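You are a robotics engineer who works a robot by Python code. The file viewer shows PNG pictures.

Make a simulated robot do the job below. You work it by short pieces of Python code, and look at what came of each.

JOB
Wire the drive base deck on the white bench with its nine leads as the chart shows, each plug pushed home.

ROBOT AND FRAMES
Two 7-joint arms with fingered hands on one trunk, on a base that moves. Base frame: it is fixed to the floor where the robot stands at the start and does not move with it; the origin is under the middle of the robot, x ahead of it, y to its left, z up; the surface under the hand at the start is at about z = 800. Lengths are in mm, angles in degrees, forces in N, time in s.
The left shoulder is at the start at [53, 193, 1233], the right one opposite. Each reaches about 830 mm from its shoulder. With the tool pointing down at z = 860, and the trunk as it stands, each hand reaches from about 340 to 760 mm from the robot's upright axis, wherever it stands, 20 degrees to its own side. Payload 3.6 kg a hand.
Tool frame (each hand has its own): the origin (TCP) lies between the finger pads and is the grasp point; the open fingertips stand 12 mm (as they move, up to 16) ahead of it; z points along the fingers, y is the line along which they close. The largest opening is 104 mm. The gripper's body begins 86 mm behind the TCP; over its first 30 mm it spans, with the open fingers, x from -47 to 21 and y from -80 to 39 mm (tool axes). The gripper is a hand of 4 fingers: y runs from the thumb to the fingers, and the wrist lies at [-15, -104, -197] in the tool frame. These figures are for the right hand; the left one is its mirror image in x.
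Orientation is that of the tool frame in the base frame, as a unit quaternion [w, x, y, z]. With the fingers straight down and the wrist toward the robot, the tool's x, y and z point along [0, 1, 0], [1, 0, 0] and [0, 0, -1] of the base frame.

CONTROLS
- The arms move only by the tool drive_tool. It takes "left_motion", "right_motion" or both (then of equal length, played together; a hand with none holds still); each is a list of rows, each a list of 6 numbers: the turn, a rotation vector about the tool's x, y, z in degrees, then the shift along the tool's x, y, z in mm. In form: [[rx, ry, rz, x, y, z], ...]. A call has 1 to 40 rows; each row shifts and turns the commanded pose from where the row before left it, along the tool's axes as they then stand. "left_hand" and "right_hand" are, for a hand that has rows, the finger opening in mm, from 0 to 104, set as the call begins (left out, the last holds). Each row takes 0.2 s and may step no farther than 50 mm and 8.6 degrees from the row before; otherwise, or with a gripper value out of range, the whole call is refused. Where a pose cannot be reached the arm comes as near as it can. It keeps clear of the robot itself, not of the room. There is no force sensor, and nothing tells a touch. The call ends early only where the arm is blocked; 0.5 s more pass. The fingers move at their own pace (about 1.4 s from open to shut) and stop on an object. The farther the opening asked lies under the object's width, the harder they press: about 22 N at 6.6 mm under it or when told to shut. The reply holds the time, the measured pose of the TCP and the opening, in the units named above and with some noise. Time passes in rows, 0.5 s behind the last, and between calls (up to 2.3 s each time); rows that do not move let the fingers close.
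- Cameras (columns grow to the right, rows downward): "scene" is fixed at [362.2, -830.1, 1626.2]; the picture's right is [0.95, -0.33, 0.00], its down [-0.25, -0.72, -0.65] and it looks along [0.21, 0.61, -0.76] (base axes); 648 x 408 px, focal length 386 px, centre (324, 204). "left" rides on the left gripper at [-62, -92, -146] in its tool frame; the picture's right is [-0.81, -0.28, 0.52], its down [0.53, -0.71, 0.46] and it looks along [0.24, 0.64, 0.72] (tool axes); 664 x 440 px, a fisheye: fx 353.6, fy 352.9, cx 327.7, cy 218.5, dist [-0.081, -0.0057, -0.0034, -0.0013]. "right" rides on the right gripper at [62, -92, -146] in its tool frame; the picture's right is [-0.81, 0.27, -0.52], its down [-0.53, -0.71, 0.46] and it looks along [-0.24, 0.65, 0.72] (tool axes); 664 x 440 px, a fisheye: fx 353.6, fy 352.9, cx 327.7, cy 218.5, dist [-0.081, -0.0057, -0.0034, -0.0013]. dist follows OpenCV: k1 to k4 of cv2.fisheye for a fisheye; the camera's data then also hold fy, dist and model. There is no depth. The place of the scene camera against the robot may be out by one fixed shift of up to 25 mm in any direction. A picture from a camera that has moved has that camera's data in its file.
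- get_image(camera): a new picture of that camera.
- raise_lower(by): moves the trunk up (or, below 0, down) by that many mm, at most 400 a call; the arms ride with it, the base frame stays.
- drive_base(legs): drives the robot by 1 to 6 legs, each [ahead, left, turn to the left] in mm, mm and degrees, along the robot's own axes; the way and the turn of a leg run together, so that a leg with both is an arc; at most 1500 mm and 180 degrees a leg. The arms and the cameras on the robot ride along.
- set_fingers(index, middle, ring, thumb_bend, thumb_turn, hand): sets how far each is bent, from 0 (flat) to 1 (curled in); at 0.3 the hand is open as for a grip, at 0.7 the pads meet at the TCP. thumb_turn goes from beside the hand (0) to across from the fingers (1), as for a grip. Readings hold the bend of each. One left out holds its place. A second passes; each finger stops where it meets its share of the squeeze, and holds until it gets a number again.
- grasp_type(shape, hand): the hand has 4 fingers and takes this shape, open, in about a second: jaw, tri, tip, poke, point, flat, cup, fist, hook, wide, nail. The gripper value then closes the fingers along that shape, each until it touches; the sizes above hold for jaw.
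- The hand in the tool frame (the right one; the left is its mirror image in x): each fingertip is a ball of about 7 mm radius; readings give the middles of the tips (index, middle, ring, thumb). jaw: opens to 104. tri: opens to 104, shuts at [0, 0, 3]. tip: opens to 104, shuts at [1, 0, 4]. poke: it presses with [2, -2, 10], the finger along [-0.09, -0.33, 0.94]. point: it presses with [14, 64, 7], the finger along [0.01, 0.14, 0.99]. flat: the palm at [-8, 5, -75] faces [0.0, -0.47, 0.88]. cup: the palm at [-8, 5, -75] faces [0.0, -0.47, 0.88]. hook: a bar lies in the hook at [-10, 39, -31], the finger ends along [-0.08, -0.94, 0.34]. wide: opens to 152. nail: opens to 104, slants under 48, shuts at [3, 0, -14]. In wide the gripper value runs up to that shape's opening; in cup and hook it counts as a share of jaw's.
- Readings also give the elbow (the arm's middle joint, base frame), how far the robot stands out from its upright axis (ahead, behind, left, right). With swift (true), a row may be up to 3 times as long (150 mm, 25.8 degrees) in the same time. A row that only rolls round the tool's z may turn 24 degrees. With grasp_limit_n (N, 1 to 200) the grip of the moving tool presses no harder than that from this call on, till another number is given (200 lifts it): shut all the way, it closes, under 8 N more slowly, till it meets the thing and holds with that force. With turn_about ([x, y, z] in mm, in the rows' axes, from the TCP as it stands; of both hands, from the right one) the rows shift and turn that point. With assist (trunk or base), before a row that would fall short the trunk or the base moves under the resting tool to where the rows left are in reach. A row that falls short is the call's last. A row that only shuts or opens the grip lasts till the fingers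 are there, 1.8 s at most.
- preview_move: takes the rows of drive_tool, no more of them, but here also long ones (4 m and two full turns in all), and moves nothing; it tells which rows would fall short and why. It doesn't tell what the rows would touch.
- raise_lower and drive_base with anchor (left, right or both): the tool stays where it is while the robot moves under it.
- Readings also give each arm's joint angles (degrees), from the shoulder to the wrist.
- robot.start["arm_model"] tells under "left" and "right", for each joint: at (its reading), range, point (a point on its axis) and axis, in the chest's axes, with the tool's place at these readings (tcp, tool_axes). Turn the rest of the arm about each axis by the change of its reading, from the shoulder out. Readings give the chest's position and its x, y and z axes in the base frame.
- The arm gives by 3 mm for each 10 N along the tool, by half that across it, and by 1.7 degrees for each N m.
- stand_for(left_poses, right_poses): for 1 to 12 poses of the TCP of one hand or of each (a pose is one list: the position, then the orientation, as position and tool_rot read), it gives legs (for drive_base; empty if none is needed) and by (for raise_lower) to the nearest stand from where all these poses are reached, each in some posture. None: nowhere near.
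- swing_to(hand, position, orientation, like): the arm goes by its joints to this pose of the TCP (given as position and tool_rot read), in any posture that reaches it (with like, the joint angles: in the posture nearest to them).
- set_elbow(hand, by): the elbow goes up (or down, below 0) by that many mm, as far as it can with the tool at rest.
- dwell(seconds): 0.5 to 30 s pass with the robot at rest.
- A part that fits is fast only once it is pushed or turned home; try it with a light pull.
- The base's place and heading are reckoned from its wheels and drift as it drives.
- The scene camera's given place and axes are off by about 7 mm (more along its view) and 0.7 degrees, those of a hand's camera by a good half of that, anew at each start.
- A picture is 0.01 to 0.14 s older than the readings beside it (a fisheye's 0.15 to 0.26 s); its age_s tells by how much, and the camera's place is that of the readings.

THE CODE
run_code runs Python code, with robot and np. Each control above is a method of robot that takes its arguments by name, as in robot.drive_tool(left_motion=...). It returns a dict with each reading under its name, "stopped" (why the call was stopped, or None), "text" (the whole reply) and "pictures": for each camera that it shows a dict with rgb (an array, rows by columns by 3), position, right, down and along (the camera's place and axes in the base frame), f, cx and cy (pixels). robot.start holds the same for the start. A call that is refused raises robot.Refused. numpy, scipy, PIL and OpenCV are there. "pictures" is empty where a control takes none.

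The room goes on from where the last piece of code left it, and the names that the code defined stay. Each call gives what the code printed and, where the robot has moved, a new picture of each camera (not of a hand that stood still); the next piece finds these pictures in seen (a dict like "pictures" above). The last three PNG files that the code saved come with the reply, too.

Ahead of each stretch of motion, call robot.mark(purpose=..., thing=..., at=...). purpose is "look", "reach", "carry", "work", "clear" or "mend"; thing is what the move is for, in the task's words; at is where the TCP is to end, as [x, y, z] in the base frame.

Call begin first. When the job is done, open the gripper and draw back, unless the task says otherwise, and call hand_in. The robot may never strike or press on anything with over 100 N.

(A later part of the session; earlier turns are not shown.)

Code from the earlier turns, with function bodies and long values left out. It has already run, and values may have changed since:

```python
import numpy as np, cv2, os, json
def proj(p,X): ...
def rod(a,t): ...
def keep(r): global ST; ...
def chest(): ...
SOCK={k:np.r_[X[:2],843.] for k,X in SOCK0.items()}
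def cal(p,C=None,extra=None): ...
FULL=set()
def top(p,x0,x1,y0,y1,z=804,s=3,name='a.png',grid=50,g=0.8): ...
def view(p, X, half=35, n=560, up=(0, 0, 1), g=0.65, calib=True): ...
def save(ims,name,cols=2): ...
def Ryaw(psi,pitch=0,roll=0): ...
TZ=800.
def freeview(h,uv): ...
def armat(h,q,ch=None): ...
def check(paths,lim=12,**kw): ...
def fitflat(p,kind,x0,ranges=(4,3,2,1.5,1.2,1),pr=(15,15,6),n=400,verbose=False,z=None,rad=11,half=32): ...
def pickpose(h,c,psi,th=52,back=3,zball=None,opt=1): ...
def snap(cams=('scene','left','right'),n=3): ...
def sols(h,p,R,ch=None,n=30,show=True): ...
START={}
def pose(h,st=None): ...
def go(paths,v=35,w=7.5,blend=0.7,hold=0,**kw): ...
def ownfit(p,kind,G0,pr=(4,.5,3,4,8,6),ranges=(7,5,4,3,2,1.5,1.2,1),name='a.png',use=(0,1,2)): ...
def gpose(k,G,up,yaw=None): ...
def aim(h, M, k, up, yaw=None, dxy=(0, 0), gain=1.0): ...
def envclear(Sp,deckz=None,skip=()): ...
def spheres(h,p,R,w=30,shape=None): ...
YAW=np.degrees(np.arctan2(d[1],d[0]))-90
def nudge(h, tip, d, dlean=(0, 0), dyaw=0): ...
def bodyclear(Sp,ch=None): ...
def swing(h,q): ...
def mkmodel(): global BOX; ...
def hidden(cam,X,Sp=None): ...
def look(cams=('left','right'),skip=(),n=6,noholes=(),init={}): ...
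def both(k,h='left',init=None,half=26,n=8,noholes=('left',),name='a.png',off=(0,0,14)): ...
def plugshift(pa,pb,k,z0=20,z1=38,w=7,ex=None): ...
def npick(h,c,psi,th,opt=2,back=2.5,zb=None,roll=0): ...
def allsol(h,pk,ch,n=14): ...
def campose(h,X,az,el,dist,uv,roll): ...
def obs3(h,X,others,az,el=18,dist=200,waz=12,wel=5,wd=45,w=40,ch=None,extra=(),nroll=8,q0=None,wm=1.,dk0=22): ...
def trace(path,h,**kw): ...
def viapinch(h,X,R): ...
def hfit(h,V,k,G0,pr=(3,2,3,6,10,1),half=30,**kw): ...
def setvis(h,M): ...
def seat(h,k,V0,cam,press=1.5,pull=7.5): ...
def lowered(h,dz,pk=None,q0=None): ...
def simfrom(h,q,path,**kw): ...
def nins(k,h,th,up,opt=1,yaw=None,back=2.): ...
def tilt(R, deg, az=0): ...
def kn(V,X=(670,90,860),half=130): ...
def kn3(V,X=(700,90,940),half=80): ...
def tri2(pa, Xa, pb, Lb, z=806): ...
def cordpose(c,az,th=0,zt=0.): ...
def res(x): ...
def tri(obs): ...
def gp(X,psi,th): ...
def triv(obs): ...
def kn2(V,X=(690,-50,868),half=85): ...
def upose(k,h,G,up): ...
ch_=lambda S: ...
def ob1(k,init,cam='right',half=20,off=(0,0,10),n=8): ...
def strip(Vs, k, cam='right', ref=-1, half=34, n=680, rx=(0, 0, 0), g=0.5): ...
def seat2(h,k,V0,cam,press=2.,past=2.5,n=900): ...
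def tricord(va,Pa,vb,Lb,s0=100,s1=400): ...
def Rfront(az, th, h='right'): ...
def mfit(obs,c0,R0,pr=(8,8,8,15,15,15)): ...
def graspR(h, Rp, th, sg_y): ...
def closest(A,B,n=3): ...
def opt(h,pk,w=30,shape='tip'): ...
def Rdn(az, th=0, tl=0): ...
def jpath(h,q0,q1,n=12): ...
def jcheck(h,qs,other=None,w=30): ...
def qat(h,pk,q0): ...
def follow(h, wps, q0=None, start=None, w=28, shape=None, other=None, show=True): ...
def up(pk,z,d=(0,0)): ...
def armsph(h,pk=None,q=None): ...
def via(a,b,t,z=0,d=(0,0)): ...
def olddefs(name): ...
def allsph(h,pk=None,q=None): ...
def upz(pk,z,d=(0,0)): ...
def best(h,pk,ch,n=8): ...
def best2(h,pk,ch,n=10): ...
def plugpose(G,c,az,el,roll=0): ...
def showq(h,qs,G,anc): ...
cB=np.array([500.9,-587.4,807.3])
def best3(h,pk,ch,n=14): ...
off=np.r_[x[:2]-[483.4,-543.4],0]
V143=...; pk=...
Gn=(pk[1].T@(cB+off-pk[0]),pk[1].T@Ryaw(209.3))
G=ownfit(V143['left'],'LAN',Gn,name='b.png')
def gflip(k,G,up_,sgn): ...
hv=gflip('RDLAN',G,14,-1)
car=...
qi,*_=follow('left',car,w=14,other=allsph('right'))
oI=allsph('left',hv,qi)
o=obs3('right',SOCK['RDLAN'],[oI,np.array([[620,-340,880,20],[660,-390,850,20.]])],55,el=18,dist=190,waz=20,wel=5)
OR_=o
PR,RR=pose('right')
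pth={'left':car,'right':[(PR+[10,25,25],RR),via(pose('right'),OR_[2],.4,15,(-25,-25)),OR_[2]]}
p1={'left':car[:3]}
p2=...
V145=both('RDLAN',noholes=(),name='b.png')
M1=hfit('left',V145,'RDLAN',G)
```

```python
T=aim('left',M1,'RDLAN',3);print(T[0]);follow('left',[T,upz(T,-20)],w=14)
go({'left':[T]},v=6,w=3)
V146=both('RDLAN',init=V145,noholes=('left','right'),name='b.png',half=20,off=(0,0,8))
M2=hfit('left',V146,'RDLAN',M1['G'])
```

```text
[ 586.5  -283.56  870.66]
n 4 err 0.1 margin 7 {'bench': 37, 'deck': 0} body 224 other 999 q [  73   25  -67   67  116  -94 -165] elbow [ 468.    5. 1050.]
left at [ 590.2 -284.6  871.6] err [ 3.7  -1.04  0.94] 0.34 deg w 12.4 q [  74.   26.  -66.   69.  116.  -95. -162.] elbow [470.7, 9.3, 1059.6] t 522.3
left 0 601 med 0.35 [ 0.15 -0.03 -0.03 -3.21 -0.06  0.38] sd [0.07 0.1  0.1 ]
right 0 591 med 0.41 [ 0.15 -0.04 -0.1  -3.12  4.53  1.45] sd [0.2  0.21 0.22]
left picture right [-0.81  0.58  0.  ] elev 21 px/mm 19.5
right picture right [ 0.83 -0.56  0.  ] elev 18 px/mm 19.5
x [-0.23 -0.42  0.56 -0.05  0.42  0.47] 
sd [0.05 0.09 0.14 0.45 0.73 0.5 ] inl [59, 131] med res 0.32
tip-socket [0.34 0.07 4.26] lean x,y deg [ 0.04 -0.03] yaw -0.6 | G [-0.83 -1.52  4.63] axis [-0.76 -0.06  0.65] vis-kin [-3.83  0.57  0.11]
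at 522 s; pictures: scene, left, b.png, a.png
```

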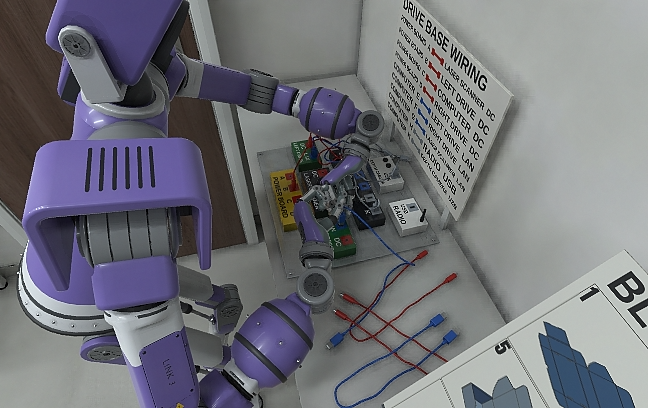

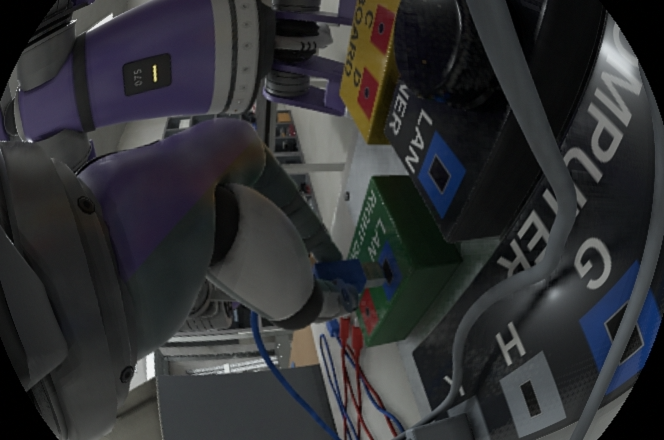

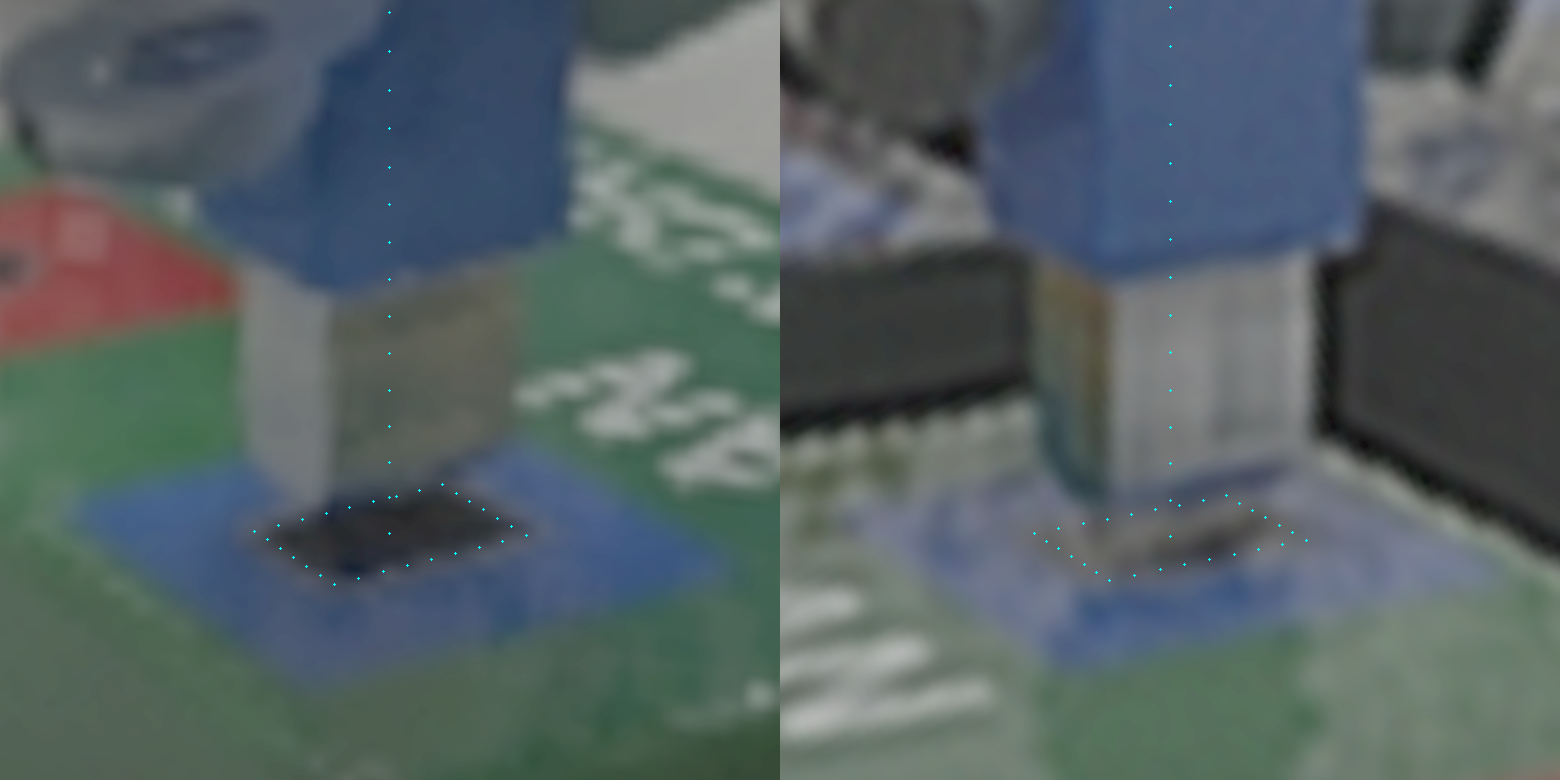

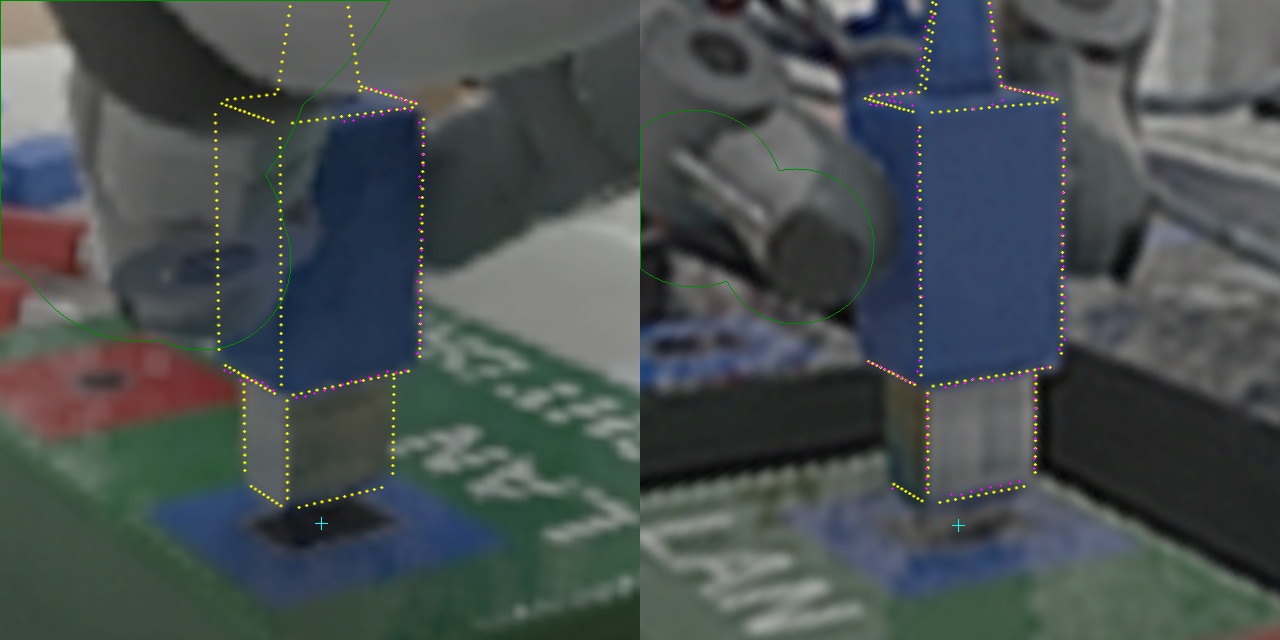

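```python
robot.mark(purpose='work',thing='push blue plug home in RIGHT DRIVE LAN',at=[590,-285,854])
setvis('left',M2);T=nudge('left',M2['tip'],[-0.3,0,-9.5],(0,0),0.4)
go({'left':[T]},v=2.5)
Va=snap(('right',),6);save(strip([V146,Va],'RDLAN','right',ref=0,n=900),'a.png',2);print(ST['left_position'])
```

```text
left at [ 591.  -284.2  862.9] err [ 4.95 -0.16  0.69] 0.06 deg w 11.8 q [  73.   25.  -66.   68.  116.  -95. -163.] elbow [469.1, 9.9, 1055.2] t 524.0
0 0 1.0 | 3 -1 0.91 | [591.0, -284.2, 862.9]
at 524 s; pictures: scene, left, a.png
```

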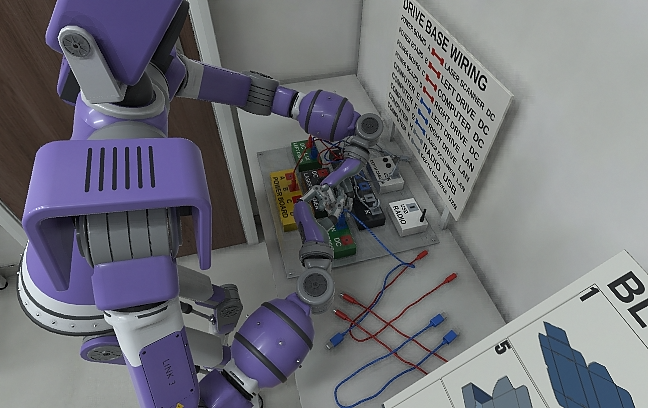

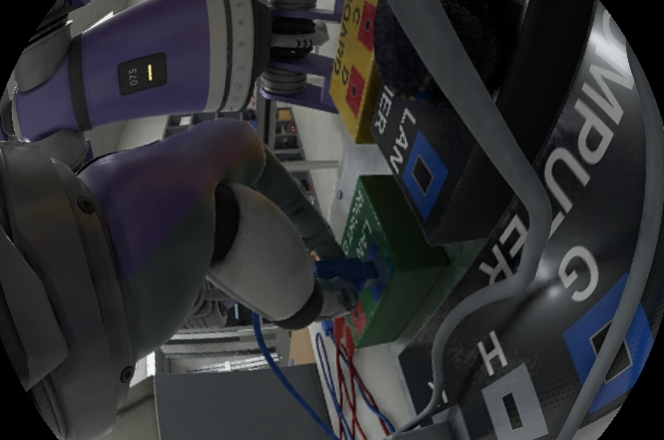

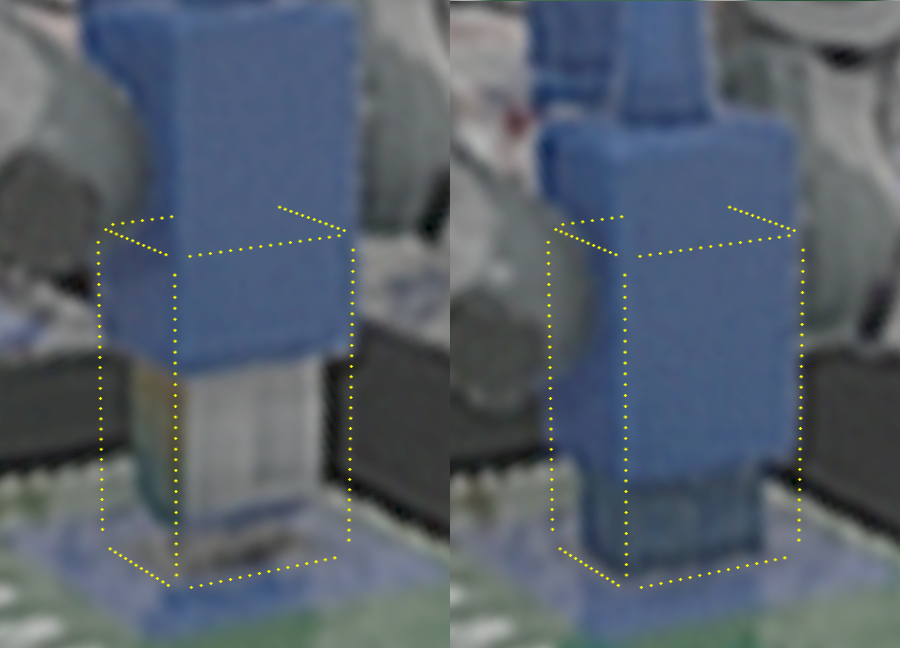

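```python
P_,R_=pose('left');go({'left':[(P_+[0,0,-13],R_)]},v=3,grasp_limit_n=24,left_hand=0)
Vb=snap(('right',),6);save(strip([V146,Va,Vb],'RDLAN','right',ref=0,n=900),'a.png',3)
```

```text
left at [ 591.3 -284.1  854. ] err [ 5.25 -0.06  4.79] 0.53 deg w 11.1 q [  73.   24.  -66.   66.  115.  -95. -165.] elbow [468.3, 2.1, 1049.0] t 526.0
0 0 1.0 | 3 -1 0.91 | 10 3 0.87 |
at 526 s; pictures: scene, left, a.png
```

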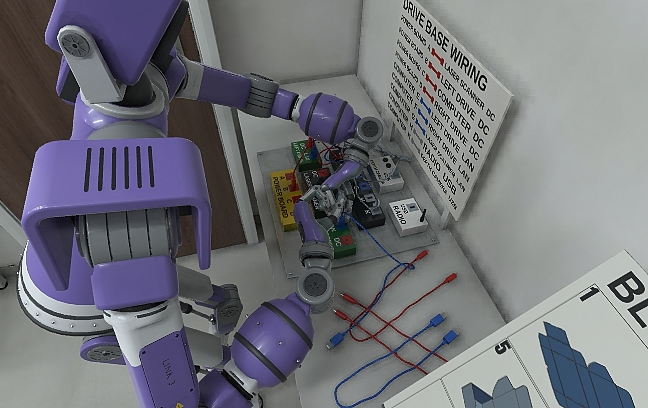

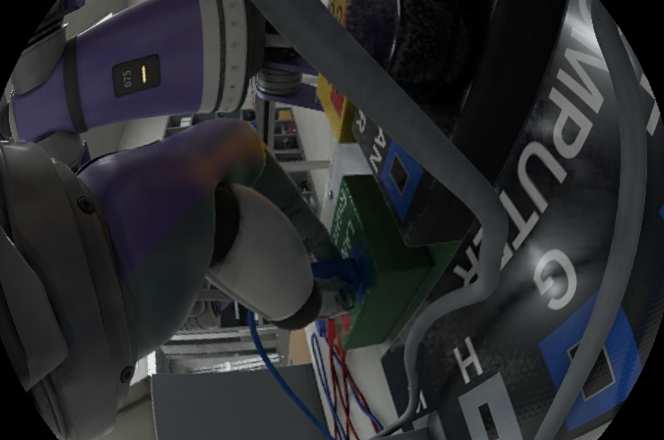

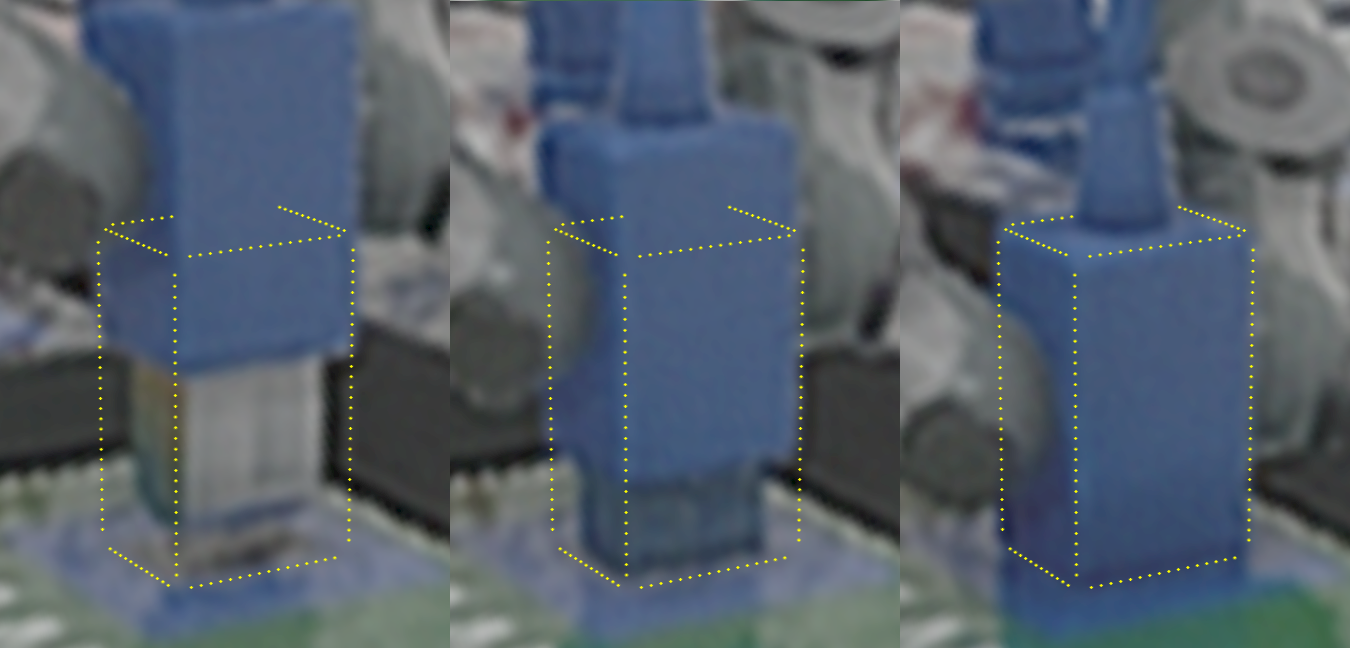

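```python
Vd,Ve=seat2('left','RDLAN',V146,'right',press=1.5,past=4.0)
```

```text
left at [ 591.4 -283.8  853.5] err [5.35 0.24 5.79] 0.53 deg w 11.1 q [  73.   24.  -66.   66.  115.  -95. -165.] elbow [466.8, 2.8, 1052.9] t 526.6
left at [ 591.1 -284.4  855.4] err [ 5.05 -0.36 -2.1 ] 0.14 deg w 10.3 q [  73.   25.  -66.   67.  115.  -95. -164.] elbow [471.1, 3.5, 1052.4] t 527.9
0 0 1.0 | 4 5 0.87 | -8 6 0.88 |
at 528 s; pictures: scene, a.png
```

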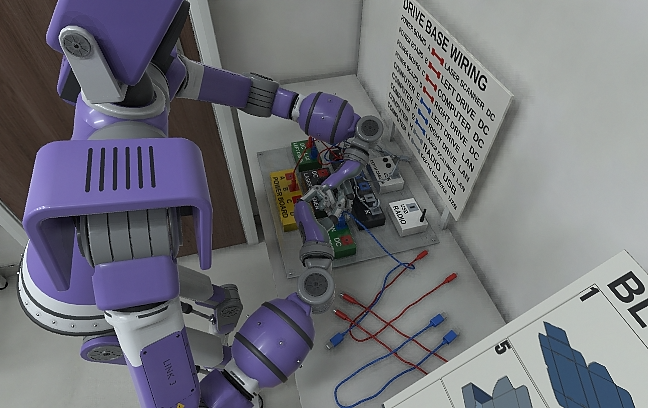

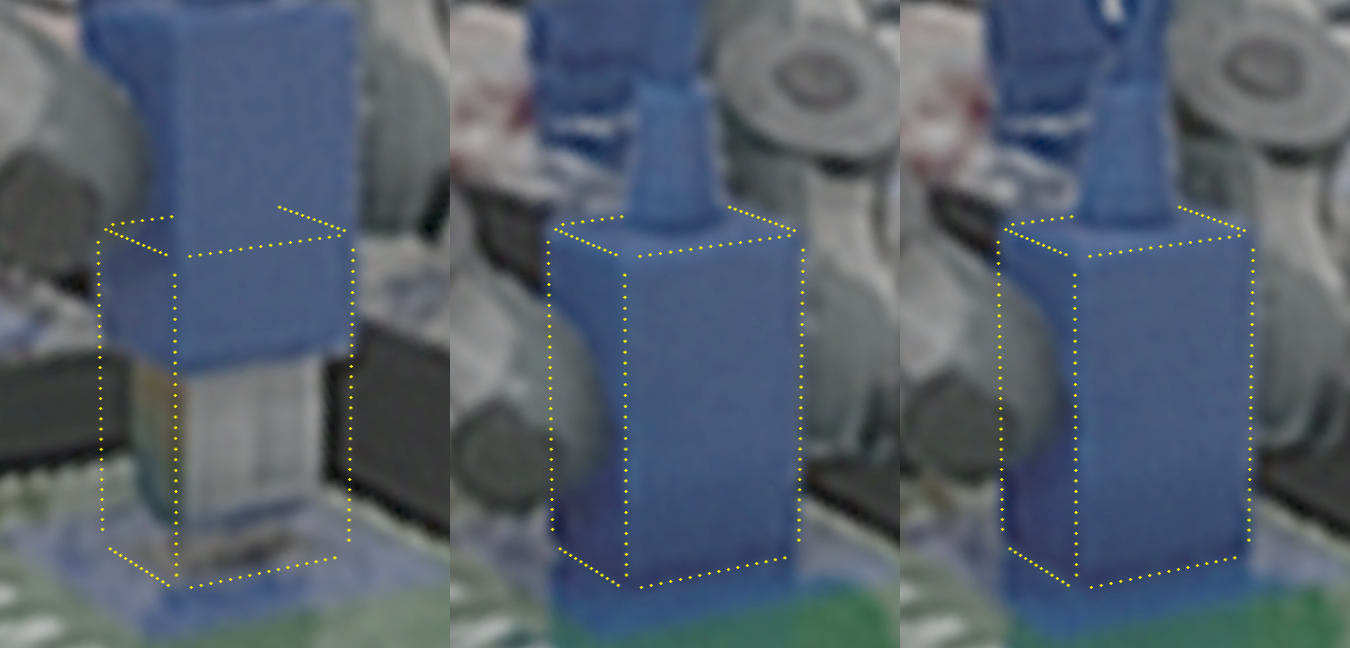

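```python
FULL.add('RDLAN');mkmodel()
START.pop('left',None);PL,RL=pose('left')
pl=[(PL+[0,14,22],RL),(PL+[0,50,70],RL),(np.array([590,-150,985.]),rod([0,0,1],np.radians(20))@RL)]
ql,*_=follow('left',pl,other=allsph('right'));oL=allsph('left',pl[-1],ql)
cA=np.array([702.4,-573.5,807.3]);TH=30
pk=pickpose('right',cA,15.2,TH,back=1,opt=2);hvp=upz(pk,45)
qh=qat('right',hvp,[30,25,-22,110,-20,-85,115]);print(best3('right',hvp,chest()))
jcheck('right',jpath('right',ST['right_joint angles'],qh),oL)
q,*_=follow('right',[pk],qh,hvp,other=oL)
for c,ps in (((470,-415,807.3),45),((480,-420,807.3),30)):
    pl_=pickpose('right',c,ps,TH,back=1,opt=2)
    follow('right',[upz(pk,50),via(pk,pl_,.5,110,(-20,-20)),upz(pl_,35),pl_],q,pk,w=14,other=oL)
    print('   repick',best3('right',pickpose('right',c,ps,50),chest()),{k:v for k,v in envclear(spheres('right',*pickpose('right',c,ps,50),26,'tip')).items() if v<40})
```

```text
n 8 err 0.0 margin 9 {'bench': 45, 'deck': 0} body 224 other 49 q [  71   56  -53   94  130  -89 -146] elbow [ 393.  142. 1114.]
q [ 33.  27. -21. 110. -12. -88. 107.] err 0.0 elbow [ 309. -622.  956.]
s30 m30 c86 [30, 17, -11, 110, -18, -85, 96] e[298, -576, 935] / s11 m11 c85 [28, 0, 2, 110, 153, 78, -101] e[293, -491, 921]
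tcp [[556, -311, 987], [634, -355, 993], [692, -410, 982], [727, -465, 958], [739, -513, 925], [729, -550, 889], [700, -574, 857]]
{'left': 717, 'door': 636, 'back': 104, 'chart': 99, 'poster': 84, 'bench': 43, 'deck': 99} other 120
n 4 err 0.0 margin 27 {'bench': -2} body 152 other 282 q [ 31  26 -22 103 -14 -81 110] elbow [ 299. -616.  951.]
n 14 err 24.8 margin 2 {'poster': 46, 'bench': -2} body 56 other 249 q [ 38  50 -87 137 -28 -95 141] elbow [ 292. -708. 1014.]
   repick s26 m26 c73 [0, 24, 4, 117, 83, -86, -146] e[151, -616, 954] / s27 m27 c79 [0, 33, -2, 117, -92, 76, 35] e[159, -658, 976] {'bench': -2}
n 14 err 12.1 margin 2 {'bench': -2} body 49 other 222 q [ 16  37 -61 134 -36 -99 131] elbow [ 217. -653.  963.]
   repick s22 m22 c99 [-7, 41, -7, 122, 87, -52, -136] e[142, -690, 1007] / s22 m22 c81 [-3, 54, -18, 122, -86, 38, 44] e[175, -734, 1043] {'bench': -2}
at 528 s; pictures: none, as the robot has not moved
```

```python
for TH in (-15,0,15,40):
    pk=pickpose('right',cA,15.2,TH,back=0,opt=2);hvp=upz(pk,45);print('TH',TH);qh=qat('right',hvp,[33,27,-21,110,-12,-88,107]);q,*_=follow('right',[pk],qh,hvp,other=oL)
    for c,ps,zz in (((465,-420,807.3),55,70),((455,-420,807.3),80,70)):
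        pl_=pickpose('right',c,ps,TH,back=0,opt=2)
        follow('right',[upz(pk,45),via(pk,pl_,.5,zz,(-10,-10)),upz(pl_,45,(10,-10)),pl_],q,pk,w=14,other=oL)
for c,ps in (((465,-420,807.3),55),((455,-420,807.3),80)): print('   repick',best3('right',pickpose('right',c,ps,50),chest()))
```

```text
TH -15
q [  57.    4.  -11.   75.  -32. -113.   64.] err 0.0 elbow [ 432. -506.  988.]
n 4 err 0.0 margin 3 {'chart': 54, 'bench': -2} body 151 other 240 q [  55    4  -11   69  -31 -106   69] elbow [ 425. -502.  982.]
n 13 err 0.1 margin 2 {'chart': 54, 'bench': -2} body -54 other 145 q [   3   -3  -33  127  -53 -100   44] elbow [ 153. -456.  926.]
n 14 err 0.0 margin 2 {'chart': 54, 'bench': -2, 'deck': 55} body 10 other 170 q [  0  13 -38 135 -40 -92  35] elbow [ 138. -538.  933.]
TH 0
q [  53.   22.  -28.   91.   -6. -112.   89.] err 0.1 elbow [ 404. -593.  988.]
n 4 err 0.0 margin 4 {'poster': 47, 'bench': -2} body 186 other 267 q [  51   21  -29   85   -7 -105   91] elbow [ 394. -586.  979.]
n 13 err 0.1 margin 2 {'poster': 49, 'bench': -2} body 23 other 183 q [  2  13 -36 135 -37 -97  63] elbow [ 147. -539.  931.]
n 14 err 20.7 margin 2 {'poster': 44, 'bench': -2} body 72 other 209 q [ 25  45 -63 141 -15 -93  79] elbow [ 256. -690.  991.]
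TH 15
q [  43.   25.  -24.  103.   -8. -102.   97.] err 0.3 elbow [ 358. -610.  969.]
n 4 err 0.0 margin 14 {'poster': 55, 'bench': -2} body 171 other 271 q [ 41  24 -25  97  -9 -95 100] elbow [ 347. -604.  961.]
n 13 err 17.6 margin 2 {'poster': 58, 'bench': -2} body 68 other 223 q [ 24  45 -65 139 -20 -96 109] elbow [ 251. -690.  990.]
n 14 err 28.6 margin 2 {'poster': 58, 'bench': -2} body 98 other 250 q [ 26  59 -67 141 -14 -72  98] elbow [ 255. -740. 1045.]
TH 40
q [ 26.  28. -19. 112. -16. -78. 115.] err 0.1 elbow [ 279. -627.  951.]
n 4 err 0.0 margin 32 {'bench': -2} body 140 other 291 q [ 25  27 -21 105 -20 -70 119] elbow [ 271. -618.  946.]
n 13 err 7.0 margin 2 {'bench': -2} body 90 other 287 q [-14  42 -31 135 -36 -50 117] elbow [ 108. -684. 1017.]
n 14 err 0.1 margin 4 {'bench': -2} body 139 other 291 q [-12  56 -26 132 -13 -27  99] elbow [ 147. -739. 1062.]
   repick s12 m12 c61 [6, 18, 9, 113, 79, -103, -151] e[177, -585, 936] / s31 m31 c53 [6, 41, -9, 113, -86, 79, 30] e[193, -687, 990]
   repick s11 m11 c42 [22, 37, -17, 103, 93, -102, -161] e[257, -669, 974] / s22 m22 c25 [26, 45, -27, 103, -80, 93, 18] e[271, -698, 1000]
at 528 s; pictures: none, as the robot has not moved
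```

```python
robot.mark(purpose='clear',thing='blue plug in RIGHT DRIVE LAN',at=pl[-1][0].round().tolist())
keep(robot.drive_tool(left_motion=[[0]*6],left_hand=27,grasp_limit_n=200));START.pop('left',None)
go({'left':pl},v=22)
Vr=snap(('right',),6);save(strip([V146,Ve,Vr],'RDLAN','right',ref=0,n=700),'b.png',3)
TH=40;pk=pickpose('right',cA,15.2,TH,back=0,opt=2);hvp=upz(pk,45);qh=qat('right',hvp,[26,28,-19,112,-16,-78,115])
jcheck('right',jpath('right',ST['right_joint angles'],qh))
robot.mark(purpose='reach',thing='second blue LAN lead, top end (untangling)',at=pk[0].round().tolist())
swing('right',qh)
V147=snap(n=5);ims=[]
for k,x0 in (('B2a',(702.4,-573.5,15.2)),('B2b',(709.8,-614.6,19.5))):
    x,im,P_=fitflat(V147['right'],'LAN',x0,n=400,rad=4);print(k,x.round(1),freeview('right',proj(cal(V147['right']),P_)));ims.append(im)
save(ims,'a.png')
```

```text
left at [ 589.1 -150.6  983.4] err [-0.9 -0.6 -1.6] 0.30 deg w 30.1 q [  71.   56.  -54.   94.  130.  -89. -147.] elbow [392.9, 142.5, 1115.8] t 532.1
0 0 1.0 | -6 4 0.87 | -2 3 0.9 | q [ 26.  28. -19. 112. -16. -77. 115.] err 0.0 elbow [ 278. -626.  952.]
tcp [[557, -309, 987], [626, -349, 988], [677, -399, 977], [711, -450, 955], [726, -498, 925], [722, -540, 891], [700, -574, 857]]
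{'left': 714, 'door': 632, 'back': 117, 'chart': 107, 'poster': 96, 'bench': 43, 'deck': 98} other 114
stopped None q [ 25.  26. -17. 112. -18. -76. 112.] pos [701.4, -574.0, 857.5] elbow [276.9, -614.2, 943.2] t 535.1
B2a [ 709.6 -574.6   11.2] -40.33156539877325
B2b [ 710.8 -614.    18.7] -69.02756640428038
at 535 s; pictures: scene, right, left, b.png, a.png
```

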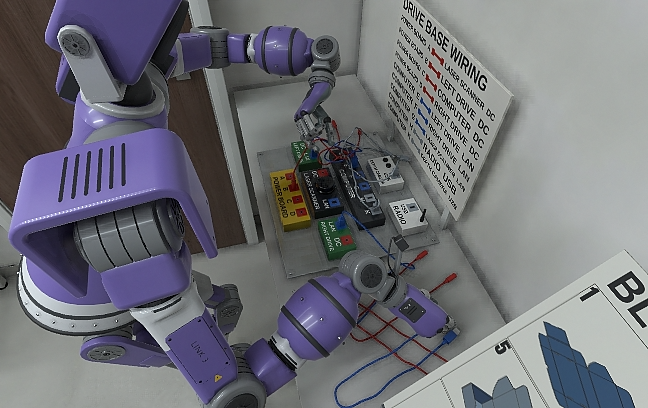

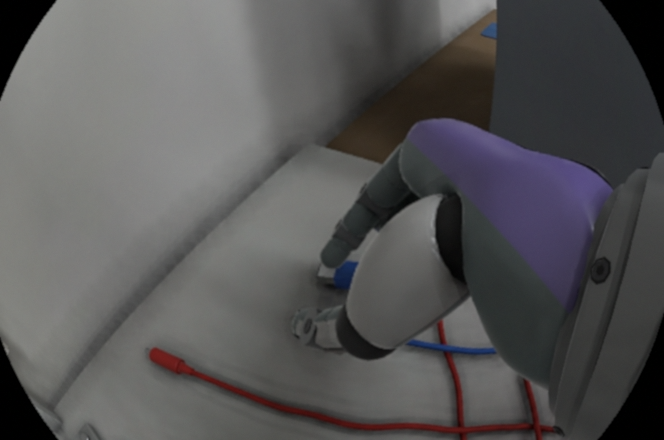

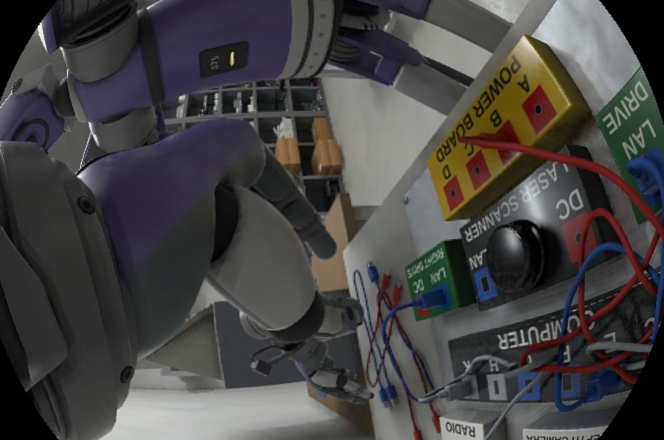

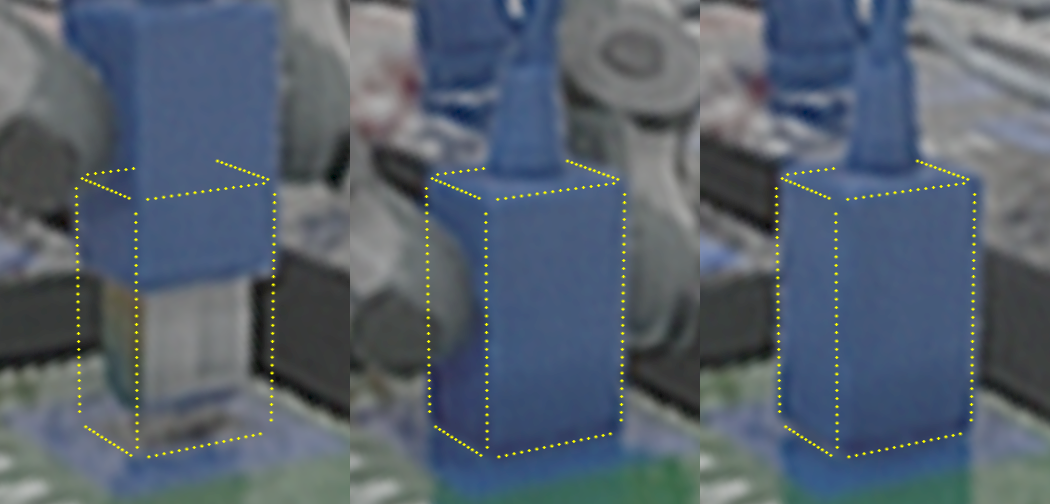

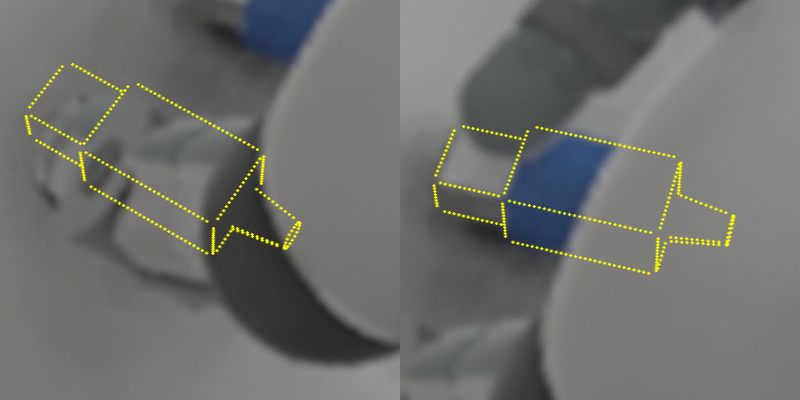

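```python
pk=pickpose('right',cA+[1,.6,0],15.2,TH,back=1,opt=2,zball=TZ+8.3)
cT=np.array([460,-420,807.3]);psT=74;pl_=pickpose('right',cT,psT,TH,back=1,opt=2,zball=TZ+9.5)
go({'right':[upz(pk,8),pk]},v=14,right_hand=25)
keep(robot.drive_tool(right_motion=[[0]*6],right_hand=0,grasp_limit_n=15));print('width',ST['right_gripper_width'])
car=[upz(pk,45,(-10,0)),via(pk,pl_,.5,72,(-10,-5)),upz(pl_,50,(12,-15)),upz(pl_,12)]
follow('right',car,w=14,other=allsph('left'));ok=check({'right':car})
if ok and 8<ST['right_gripper_width']<16:
    robot.mark(purpose='carry',thing='top end of second blue lead, off the red lead',at=pl_[0].round().tolist())
    go({'right':car},v=24)
    V148=snap(n=4);im=top(V148['scene'],380,850,-720,-330,z=806,s=2.5,name='a.png')
```

```text
right at [ 699.3 -574.2  811.9] err [-0.96 -0.45 -0.53] 0.20 deg w 27.4 q [ 23.  24. -17. 105. -21. -69. 116.] elbow [266.3, -605.7, 940.1] t 536.8
width 20.7
n 13 err 0.1 margin 2 {'bench': 3} body 126 other 288 q [-17  51 -20 136 -13 -32  97] elbow [ 122. -720. 1053.]
right max err 0.1 q end [-17.  51. -20. 136. -13. -32.  97.] elbow [ 122. -720. 1053.] wrist [ 321. -527.  967.]
  clear {'left': 830, 'door': 707, 'back': 151, 'chart': 201, 'poster': 100, 'bench': 3, 'deck': 78} q6 max 75 worst elbow y -786
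rows 13 between arms 288
at 538 s; pictures: scene, right
```

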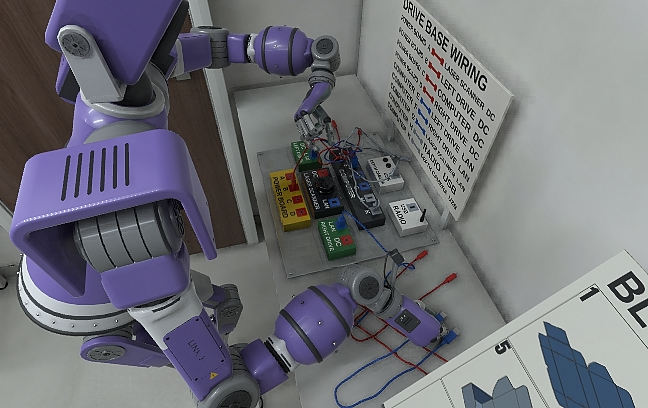

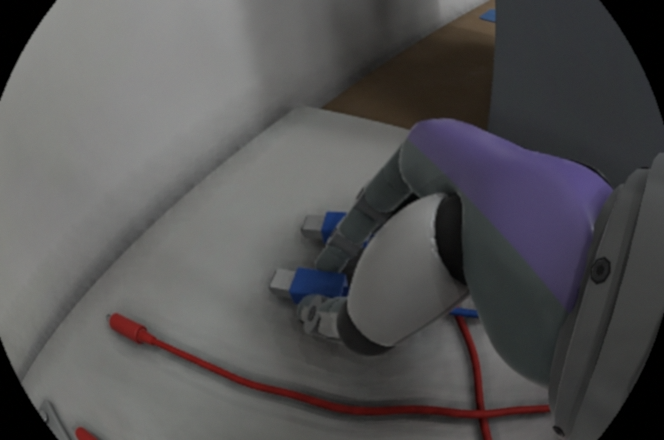

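```python
keep(robot.drive_tool(right_motion=[[0]*6]));print(ST['right_gripper_width'],ST['right_fingertips'],ST['right_bend'],ST['right_position'])
V=snap(('right','scene','left'),5);save([view(V[c],cA,45,600)['rgb'] for c in V],'a.png',3)
```

```text
16.3 [[0.6, 12.8, 2.9], [-7.9, -2.1, -57.2], [-24.6, -4.9, -65.4], [-0.4, -14.5, 1.6]] [0.66, 1.0, 1.0, 0.64, 1.0] [698.9, -575.5, 811.4]
at 538 s; pictures: scene, right, a.png
```

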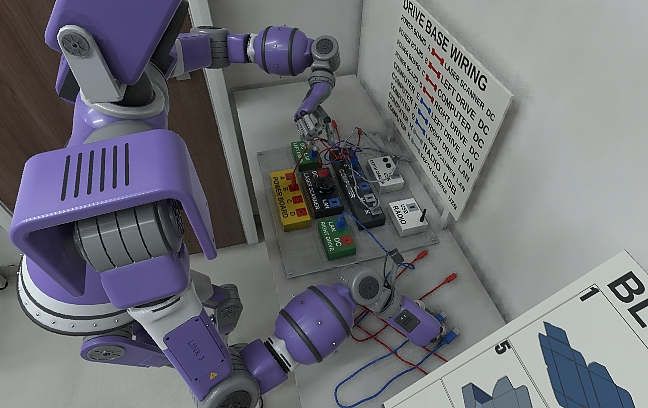

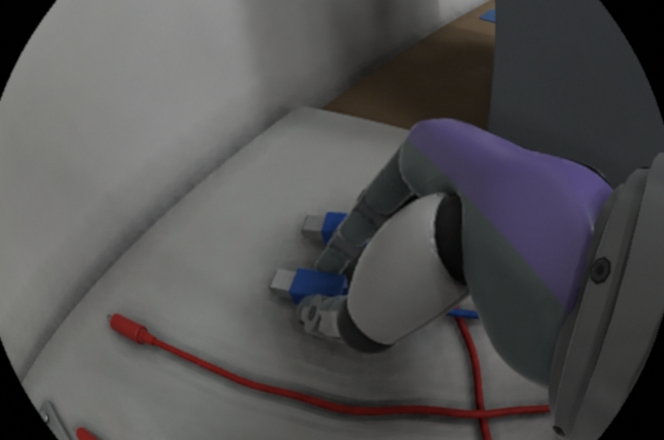

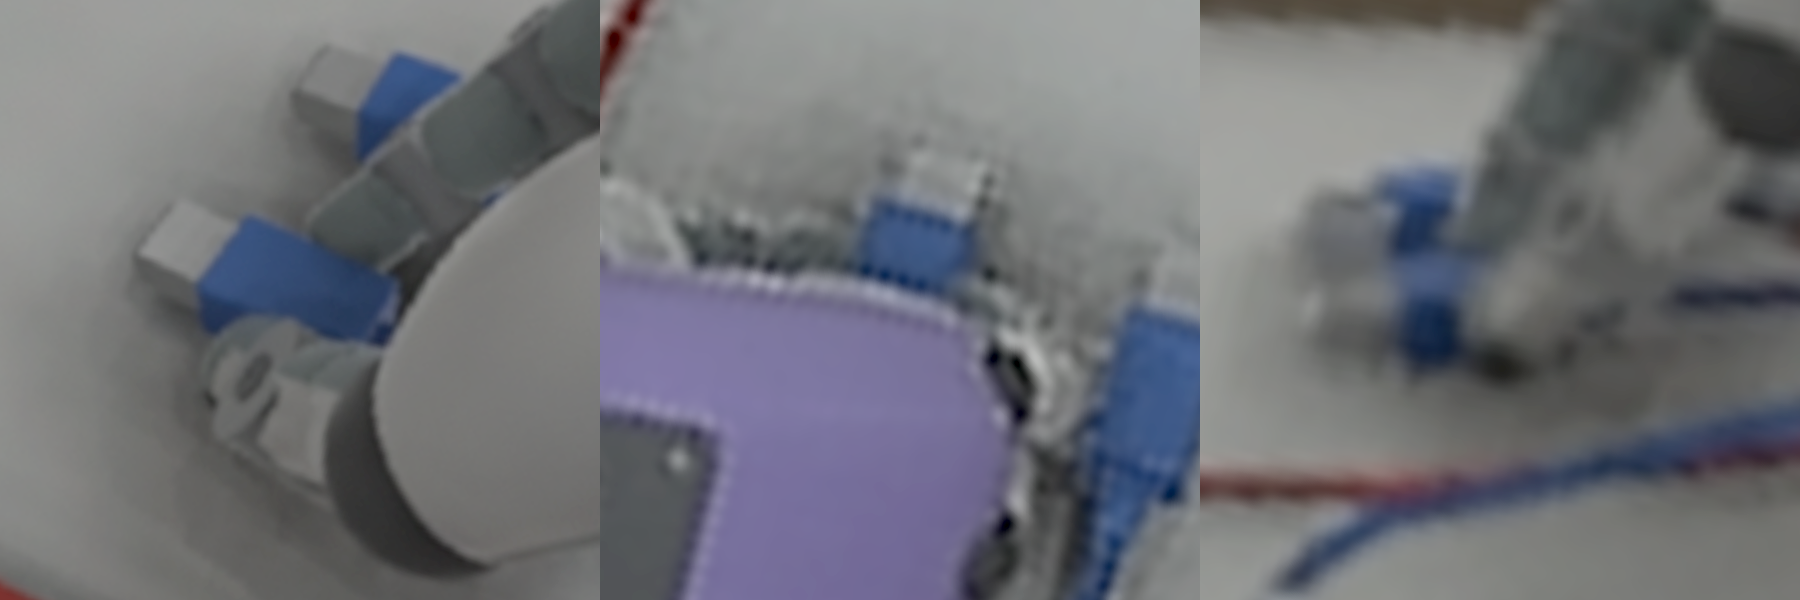

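```python
def tipgap(h): f=np.array(ST[h+'_fingertips']);return round(float(np.linalg.norm(f[0]-f[3])),1)
robot.mark(purpose='carry',thing='top end of second blue lead, off the red lead',at=pl_[0].round().tolist())
go({'right':car},v=24);print(tipgap('right'))
V148=snap(n=4);im=top(V148['scene'],380,850,-720,-330,z=806,s=2.5,name='a.png')
```

```text
right at [ 457.9 -422.6  824.3] err [-1.2   0.52 -1.33] 0.09 deg w 13.9 q [-17.  51. -21. 136. -14. -33.  98.] elbow [121.3, -720.4, 1052.7] t 542.3
26.7
at 542 s; pictures: scene, right, a.png
```

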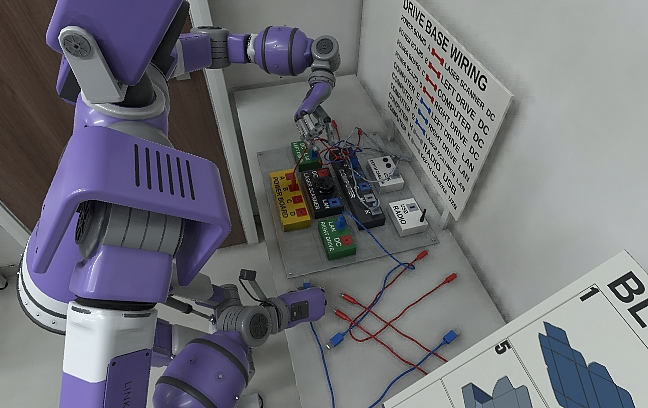

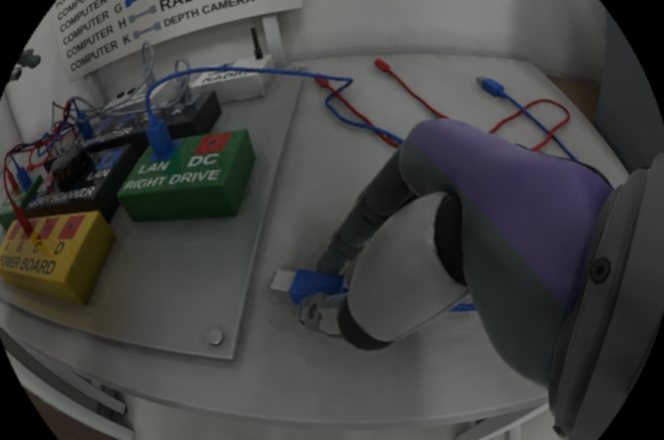

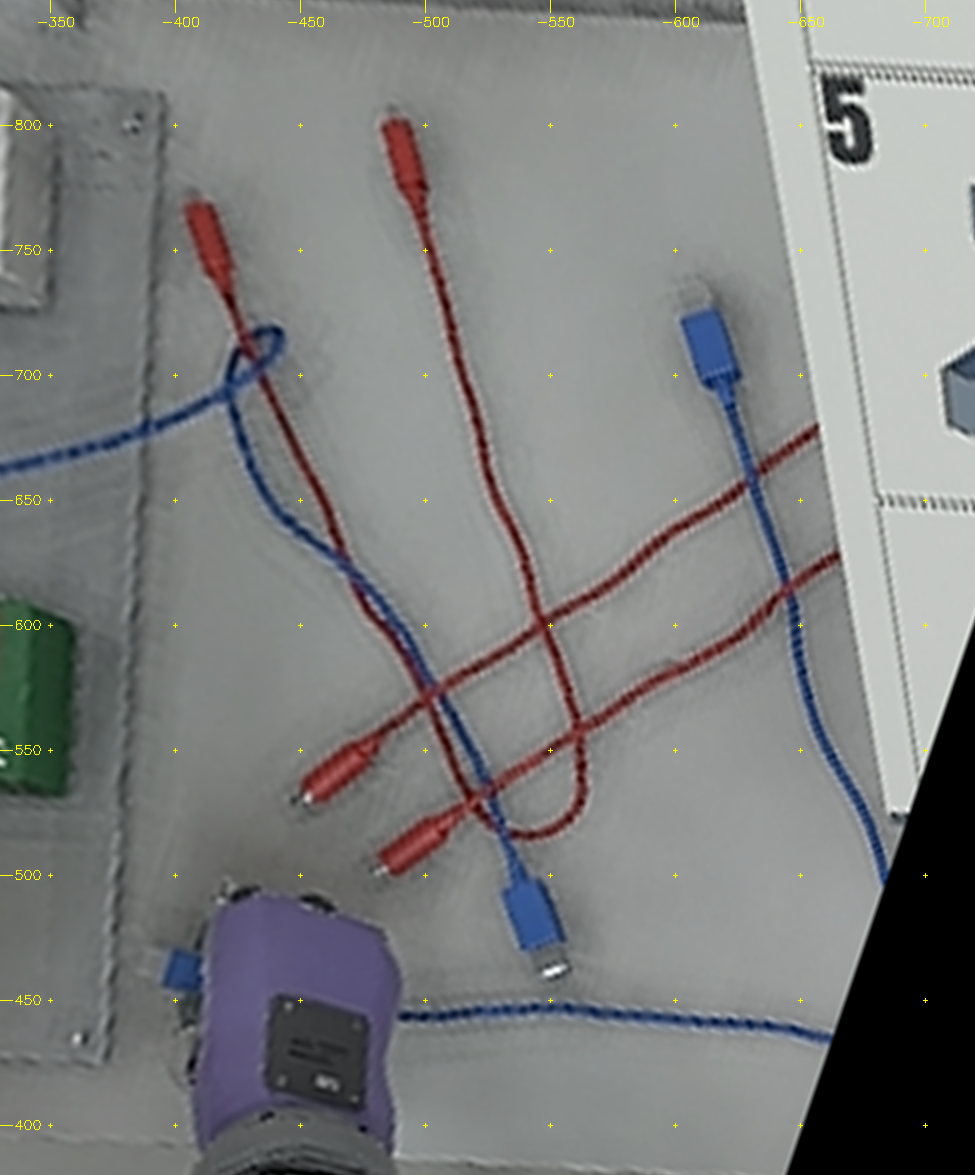

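```python
ims=[]
for k,kind,x0 in (('R2b','DC',(510,-497,129)),('R2a','DC',(540,-466,131)),('B1a','LAN',(483,-543,200))):
    x,im,P_=fitflat(V148['scene'],kind,x0,n=300,rad=0);print(k,x.round(1));ims.append(im)
save(ims,'a.png')
cR=np.array([511.5,-498.5,807.2]);cT2=np.array([792,-588,807.2])
for TH2 in (15,28):
    pk2=pickpose('right',cR,129,TH2,back=0,opt=2,zball=TZ+7.4);pl2=pickpose('right',cT2,88,TH2,back=0,opt=2,zball=TZ+9)
    q,*_=follow('right',[pl_,upz(pl_,35),upz(pk2,35),pk2])
    car2=[upz(pk2,45,(8,-10)),via(pk2,pl2,.45,125,(0,5)),upz(pl2,70,(-5,5)),upz(pl2,10)]
    follow('right',car2,q,pk2,w=12)
```

```text
R2b [ 511.3 -495.6  126.7]
R2a [ 540.5 -464.6  129.4]
B1a [ 483.2 -543.4  200.2]
n 13 err 0.3 margin 4 {'poster': -8, 'bench': -2} body 129 other 999 q [ 45  75 -63 119  72 -26   1] elbow [ 283. -784. 1140.]
n 14 err 0.1 margin 22 {'back': 27, 'poster': -50, 'bench': 3} body 241 other 999 q [ 67  46 -55  69  64 -40  21] elbow [ 408. -699. 1077.]
n 12 err 0.2 margin 5 {'poster': -37, 'bench': -2} body 129 other 999 q [ 59  75 -78 108 115 -27 -31] elbow [ 302. -782. 1145.]
n 14 err 0.1 margin 32 {'back': 27, 'poster': -72, 'bench': 3} body 259 other 999 q [ 74  49 -70  60 104 -30  -1] elbow [ 416. -706. 1099.]
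at 542 s; pictures: a.png
```

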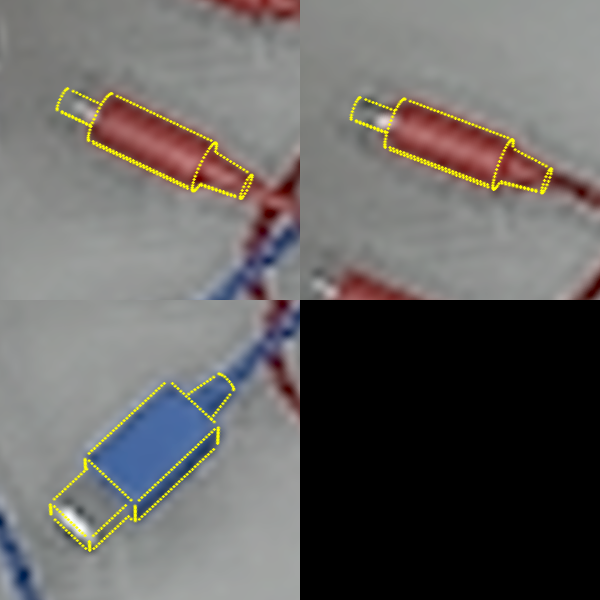

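```python
cR=np.array([511.3,-497.3,807.2])
def bestq(h,pk,sg=None,n=16,ch=None):
    ch=ch or chest();o=sols(h,*pk,ch=ch,n=n,show=False);o=[(min(x[0],x[3],bodyclear(armat(h,x[1],ch)[:7],ch)-10,45),x[1]) for x in o if sg is None or x[1][5]*sg>0]
    return [q for s,q in sorted(o,key=lambda x:-x[0])]
for TH2 in (0,10):
    pk2=pickpose('right',cR,128,TH2,back=0,opt=2,zball=TZ+7.4);pl2=pickpose('right',cT2,80,TH2-5,back=0,opt=2,zball=TZ+9);print(TH2)
    car2=[upz(pk2,35,(15,-8)),via(pk2,pl2,.5,100,(0,10)),upz(pl2,60,(-5,5)),upz(pl2,10)]
    for qq in bestq('right',pk2,-1)[:3]:
        print(qq.round());follow('right',[upz(pk2,35)],qq,pk2,w=12);follow('right',car2,qq,pk2,w=12)
```

```text
0
[  2.  47.  -9. 129.  43. -56.  -6.]
n 3 err 0.1 margin 10 {'bench': 3} body 193 other 999 q [  3  50  -6 134  45 -60  -3] elbow [ 192. -724. 1028.]
n 14 err 0.0 margin 14 {'back': 28, 'poster': 20, 'bench': 1} body 205 other 999 q [ 54  25 -21  76  14 -67  23] elbow [ 404. -612.  999.]
[  2.  20.   7. 129.  41. -76. -30.]
n 3 err 0.1 margin 10 {'bench': 3} body 83 other 999 q [  4  22   8 134  42 -82 -26] elbow [ 167. -607.  948.]
n 14 err 0.0 margin 14 {'back': 28, 'bench': 1} body 84 other 999 q [ 51  13  -2  76   2 -69   8] elbow [ 404. -555.  977.]
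[ 26.  71. -45. 129.  33. -38.  24.]
n 3 err 0.1 margin 10 {'poster': 31, 'bench': 3} body 193 other 999 q [ 28  75 -43 134  37 -41  26] elbow [ 262. -785. 1134.]
n 14 err 0.0 margin 14 {'back': 28, 'poster': -20, 'bench': 1} body 207 other 999 q [ 62  36 -43  76  24 -62  37] elbow [ 415. -658. 1040.]
10
[  8.  57. -15. 123.  60. -48.  -6.]
n 3 err 0.1 margin 16 {'poster': 28, 'bench': 3} body 216 other 999 q [  7  60 -11 128  61 -51  -1] elbow [ 218. -757. 1070.]
n 14 err 0.0 margin 20 {'back': 30, 'poster': -5, 'bench': 1} body 223 other 999 q [ 54  32 -24  75  28 -60  26] elbow [ 397. -643. 1013.]
[ 16.  67. -29. 123.  59. -38.   3.]
n 3 err 0.1 margin 16 {'poster': 15, 'bench': 3} body 216 other 999 q [ 16  71 -26 128  61 -40   7] elbow [ 245. -780. 1116.]
n 14 err 0.0 margin 20 {'back': 30, 'poster': -17, 'bench': 1} body 229 other 999 q [ 56  36 -32  75  32 -57  31] elbow [ 400. -658. 1027.]
[ 13.  -3.  25. 123.  39. -99. -48.]
n 3 err 0.1 margin 9 {'bench': 3} body 18 other 999 q [  15   -2   25  128   40 -106  -44] elbow [ 221. -491.  917.]
n 14 err 0.0 margin 9 {'back': 30, 'bench': 1} body 19 other 999 q [ 53   1  21  75   1 -69 -10] elbow [ 415. -504.  976.]
at 542 s; pictures: none, as the robot has not moved
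```

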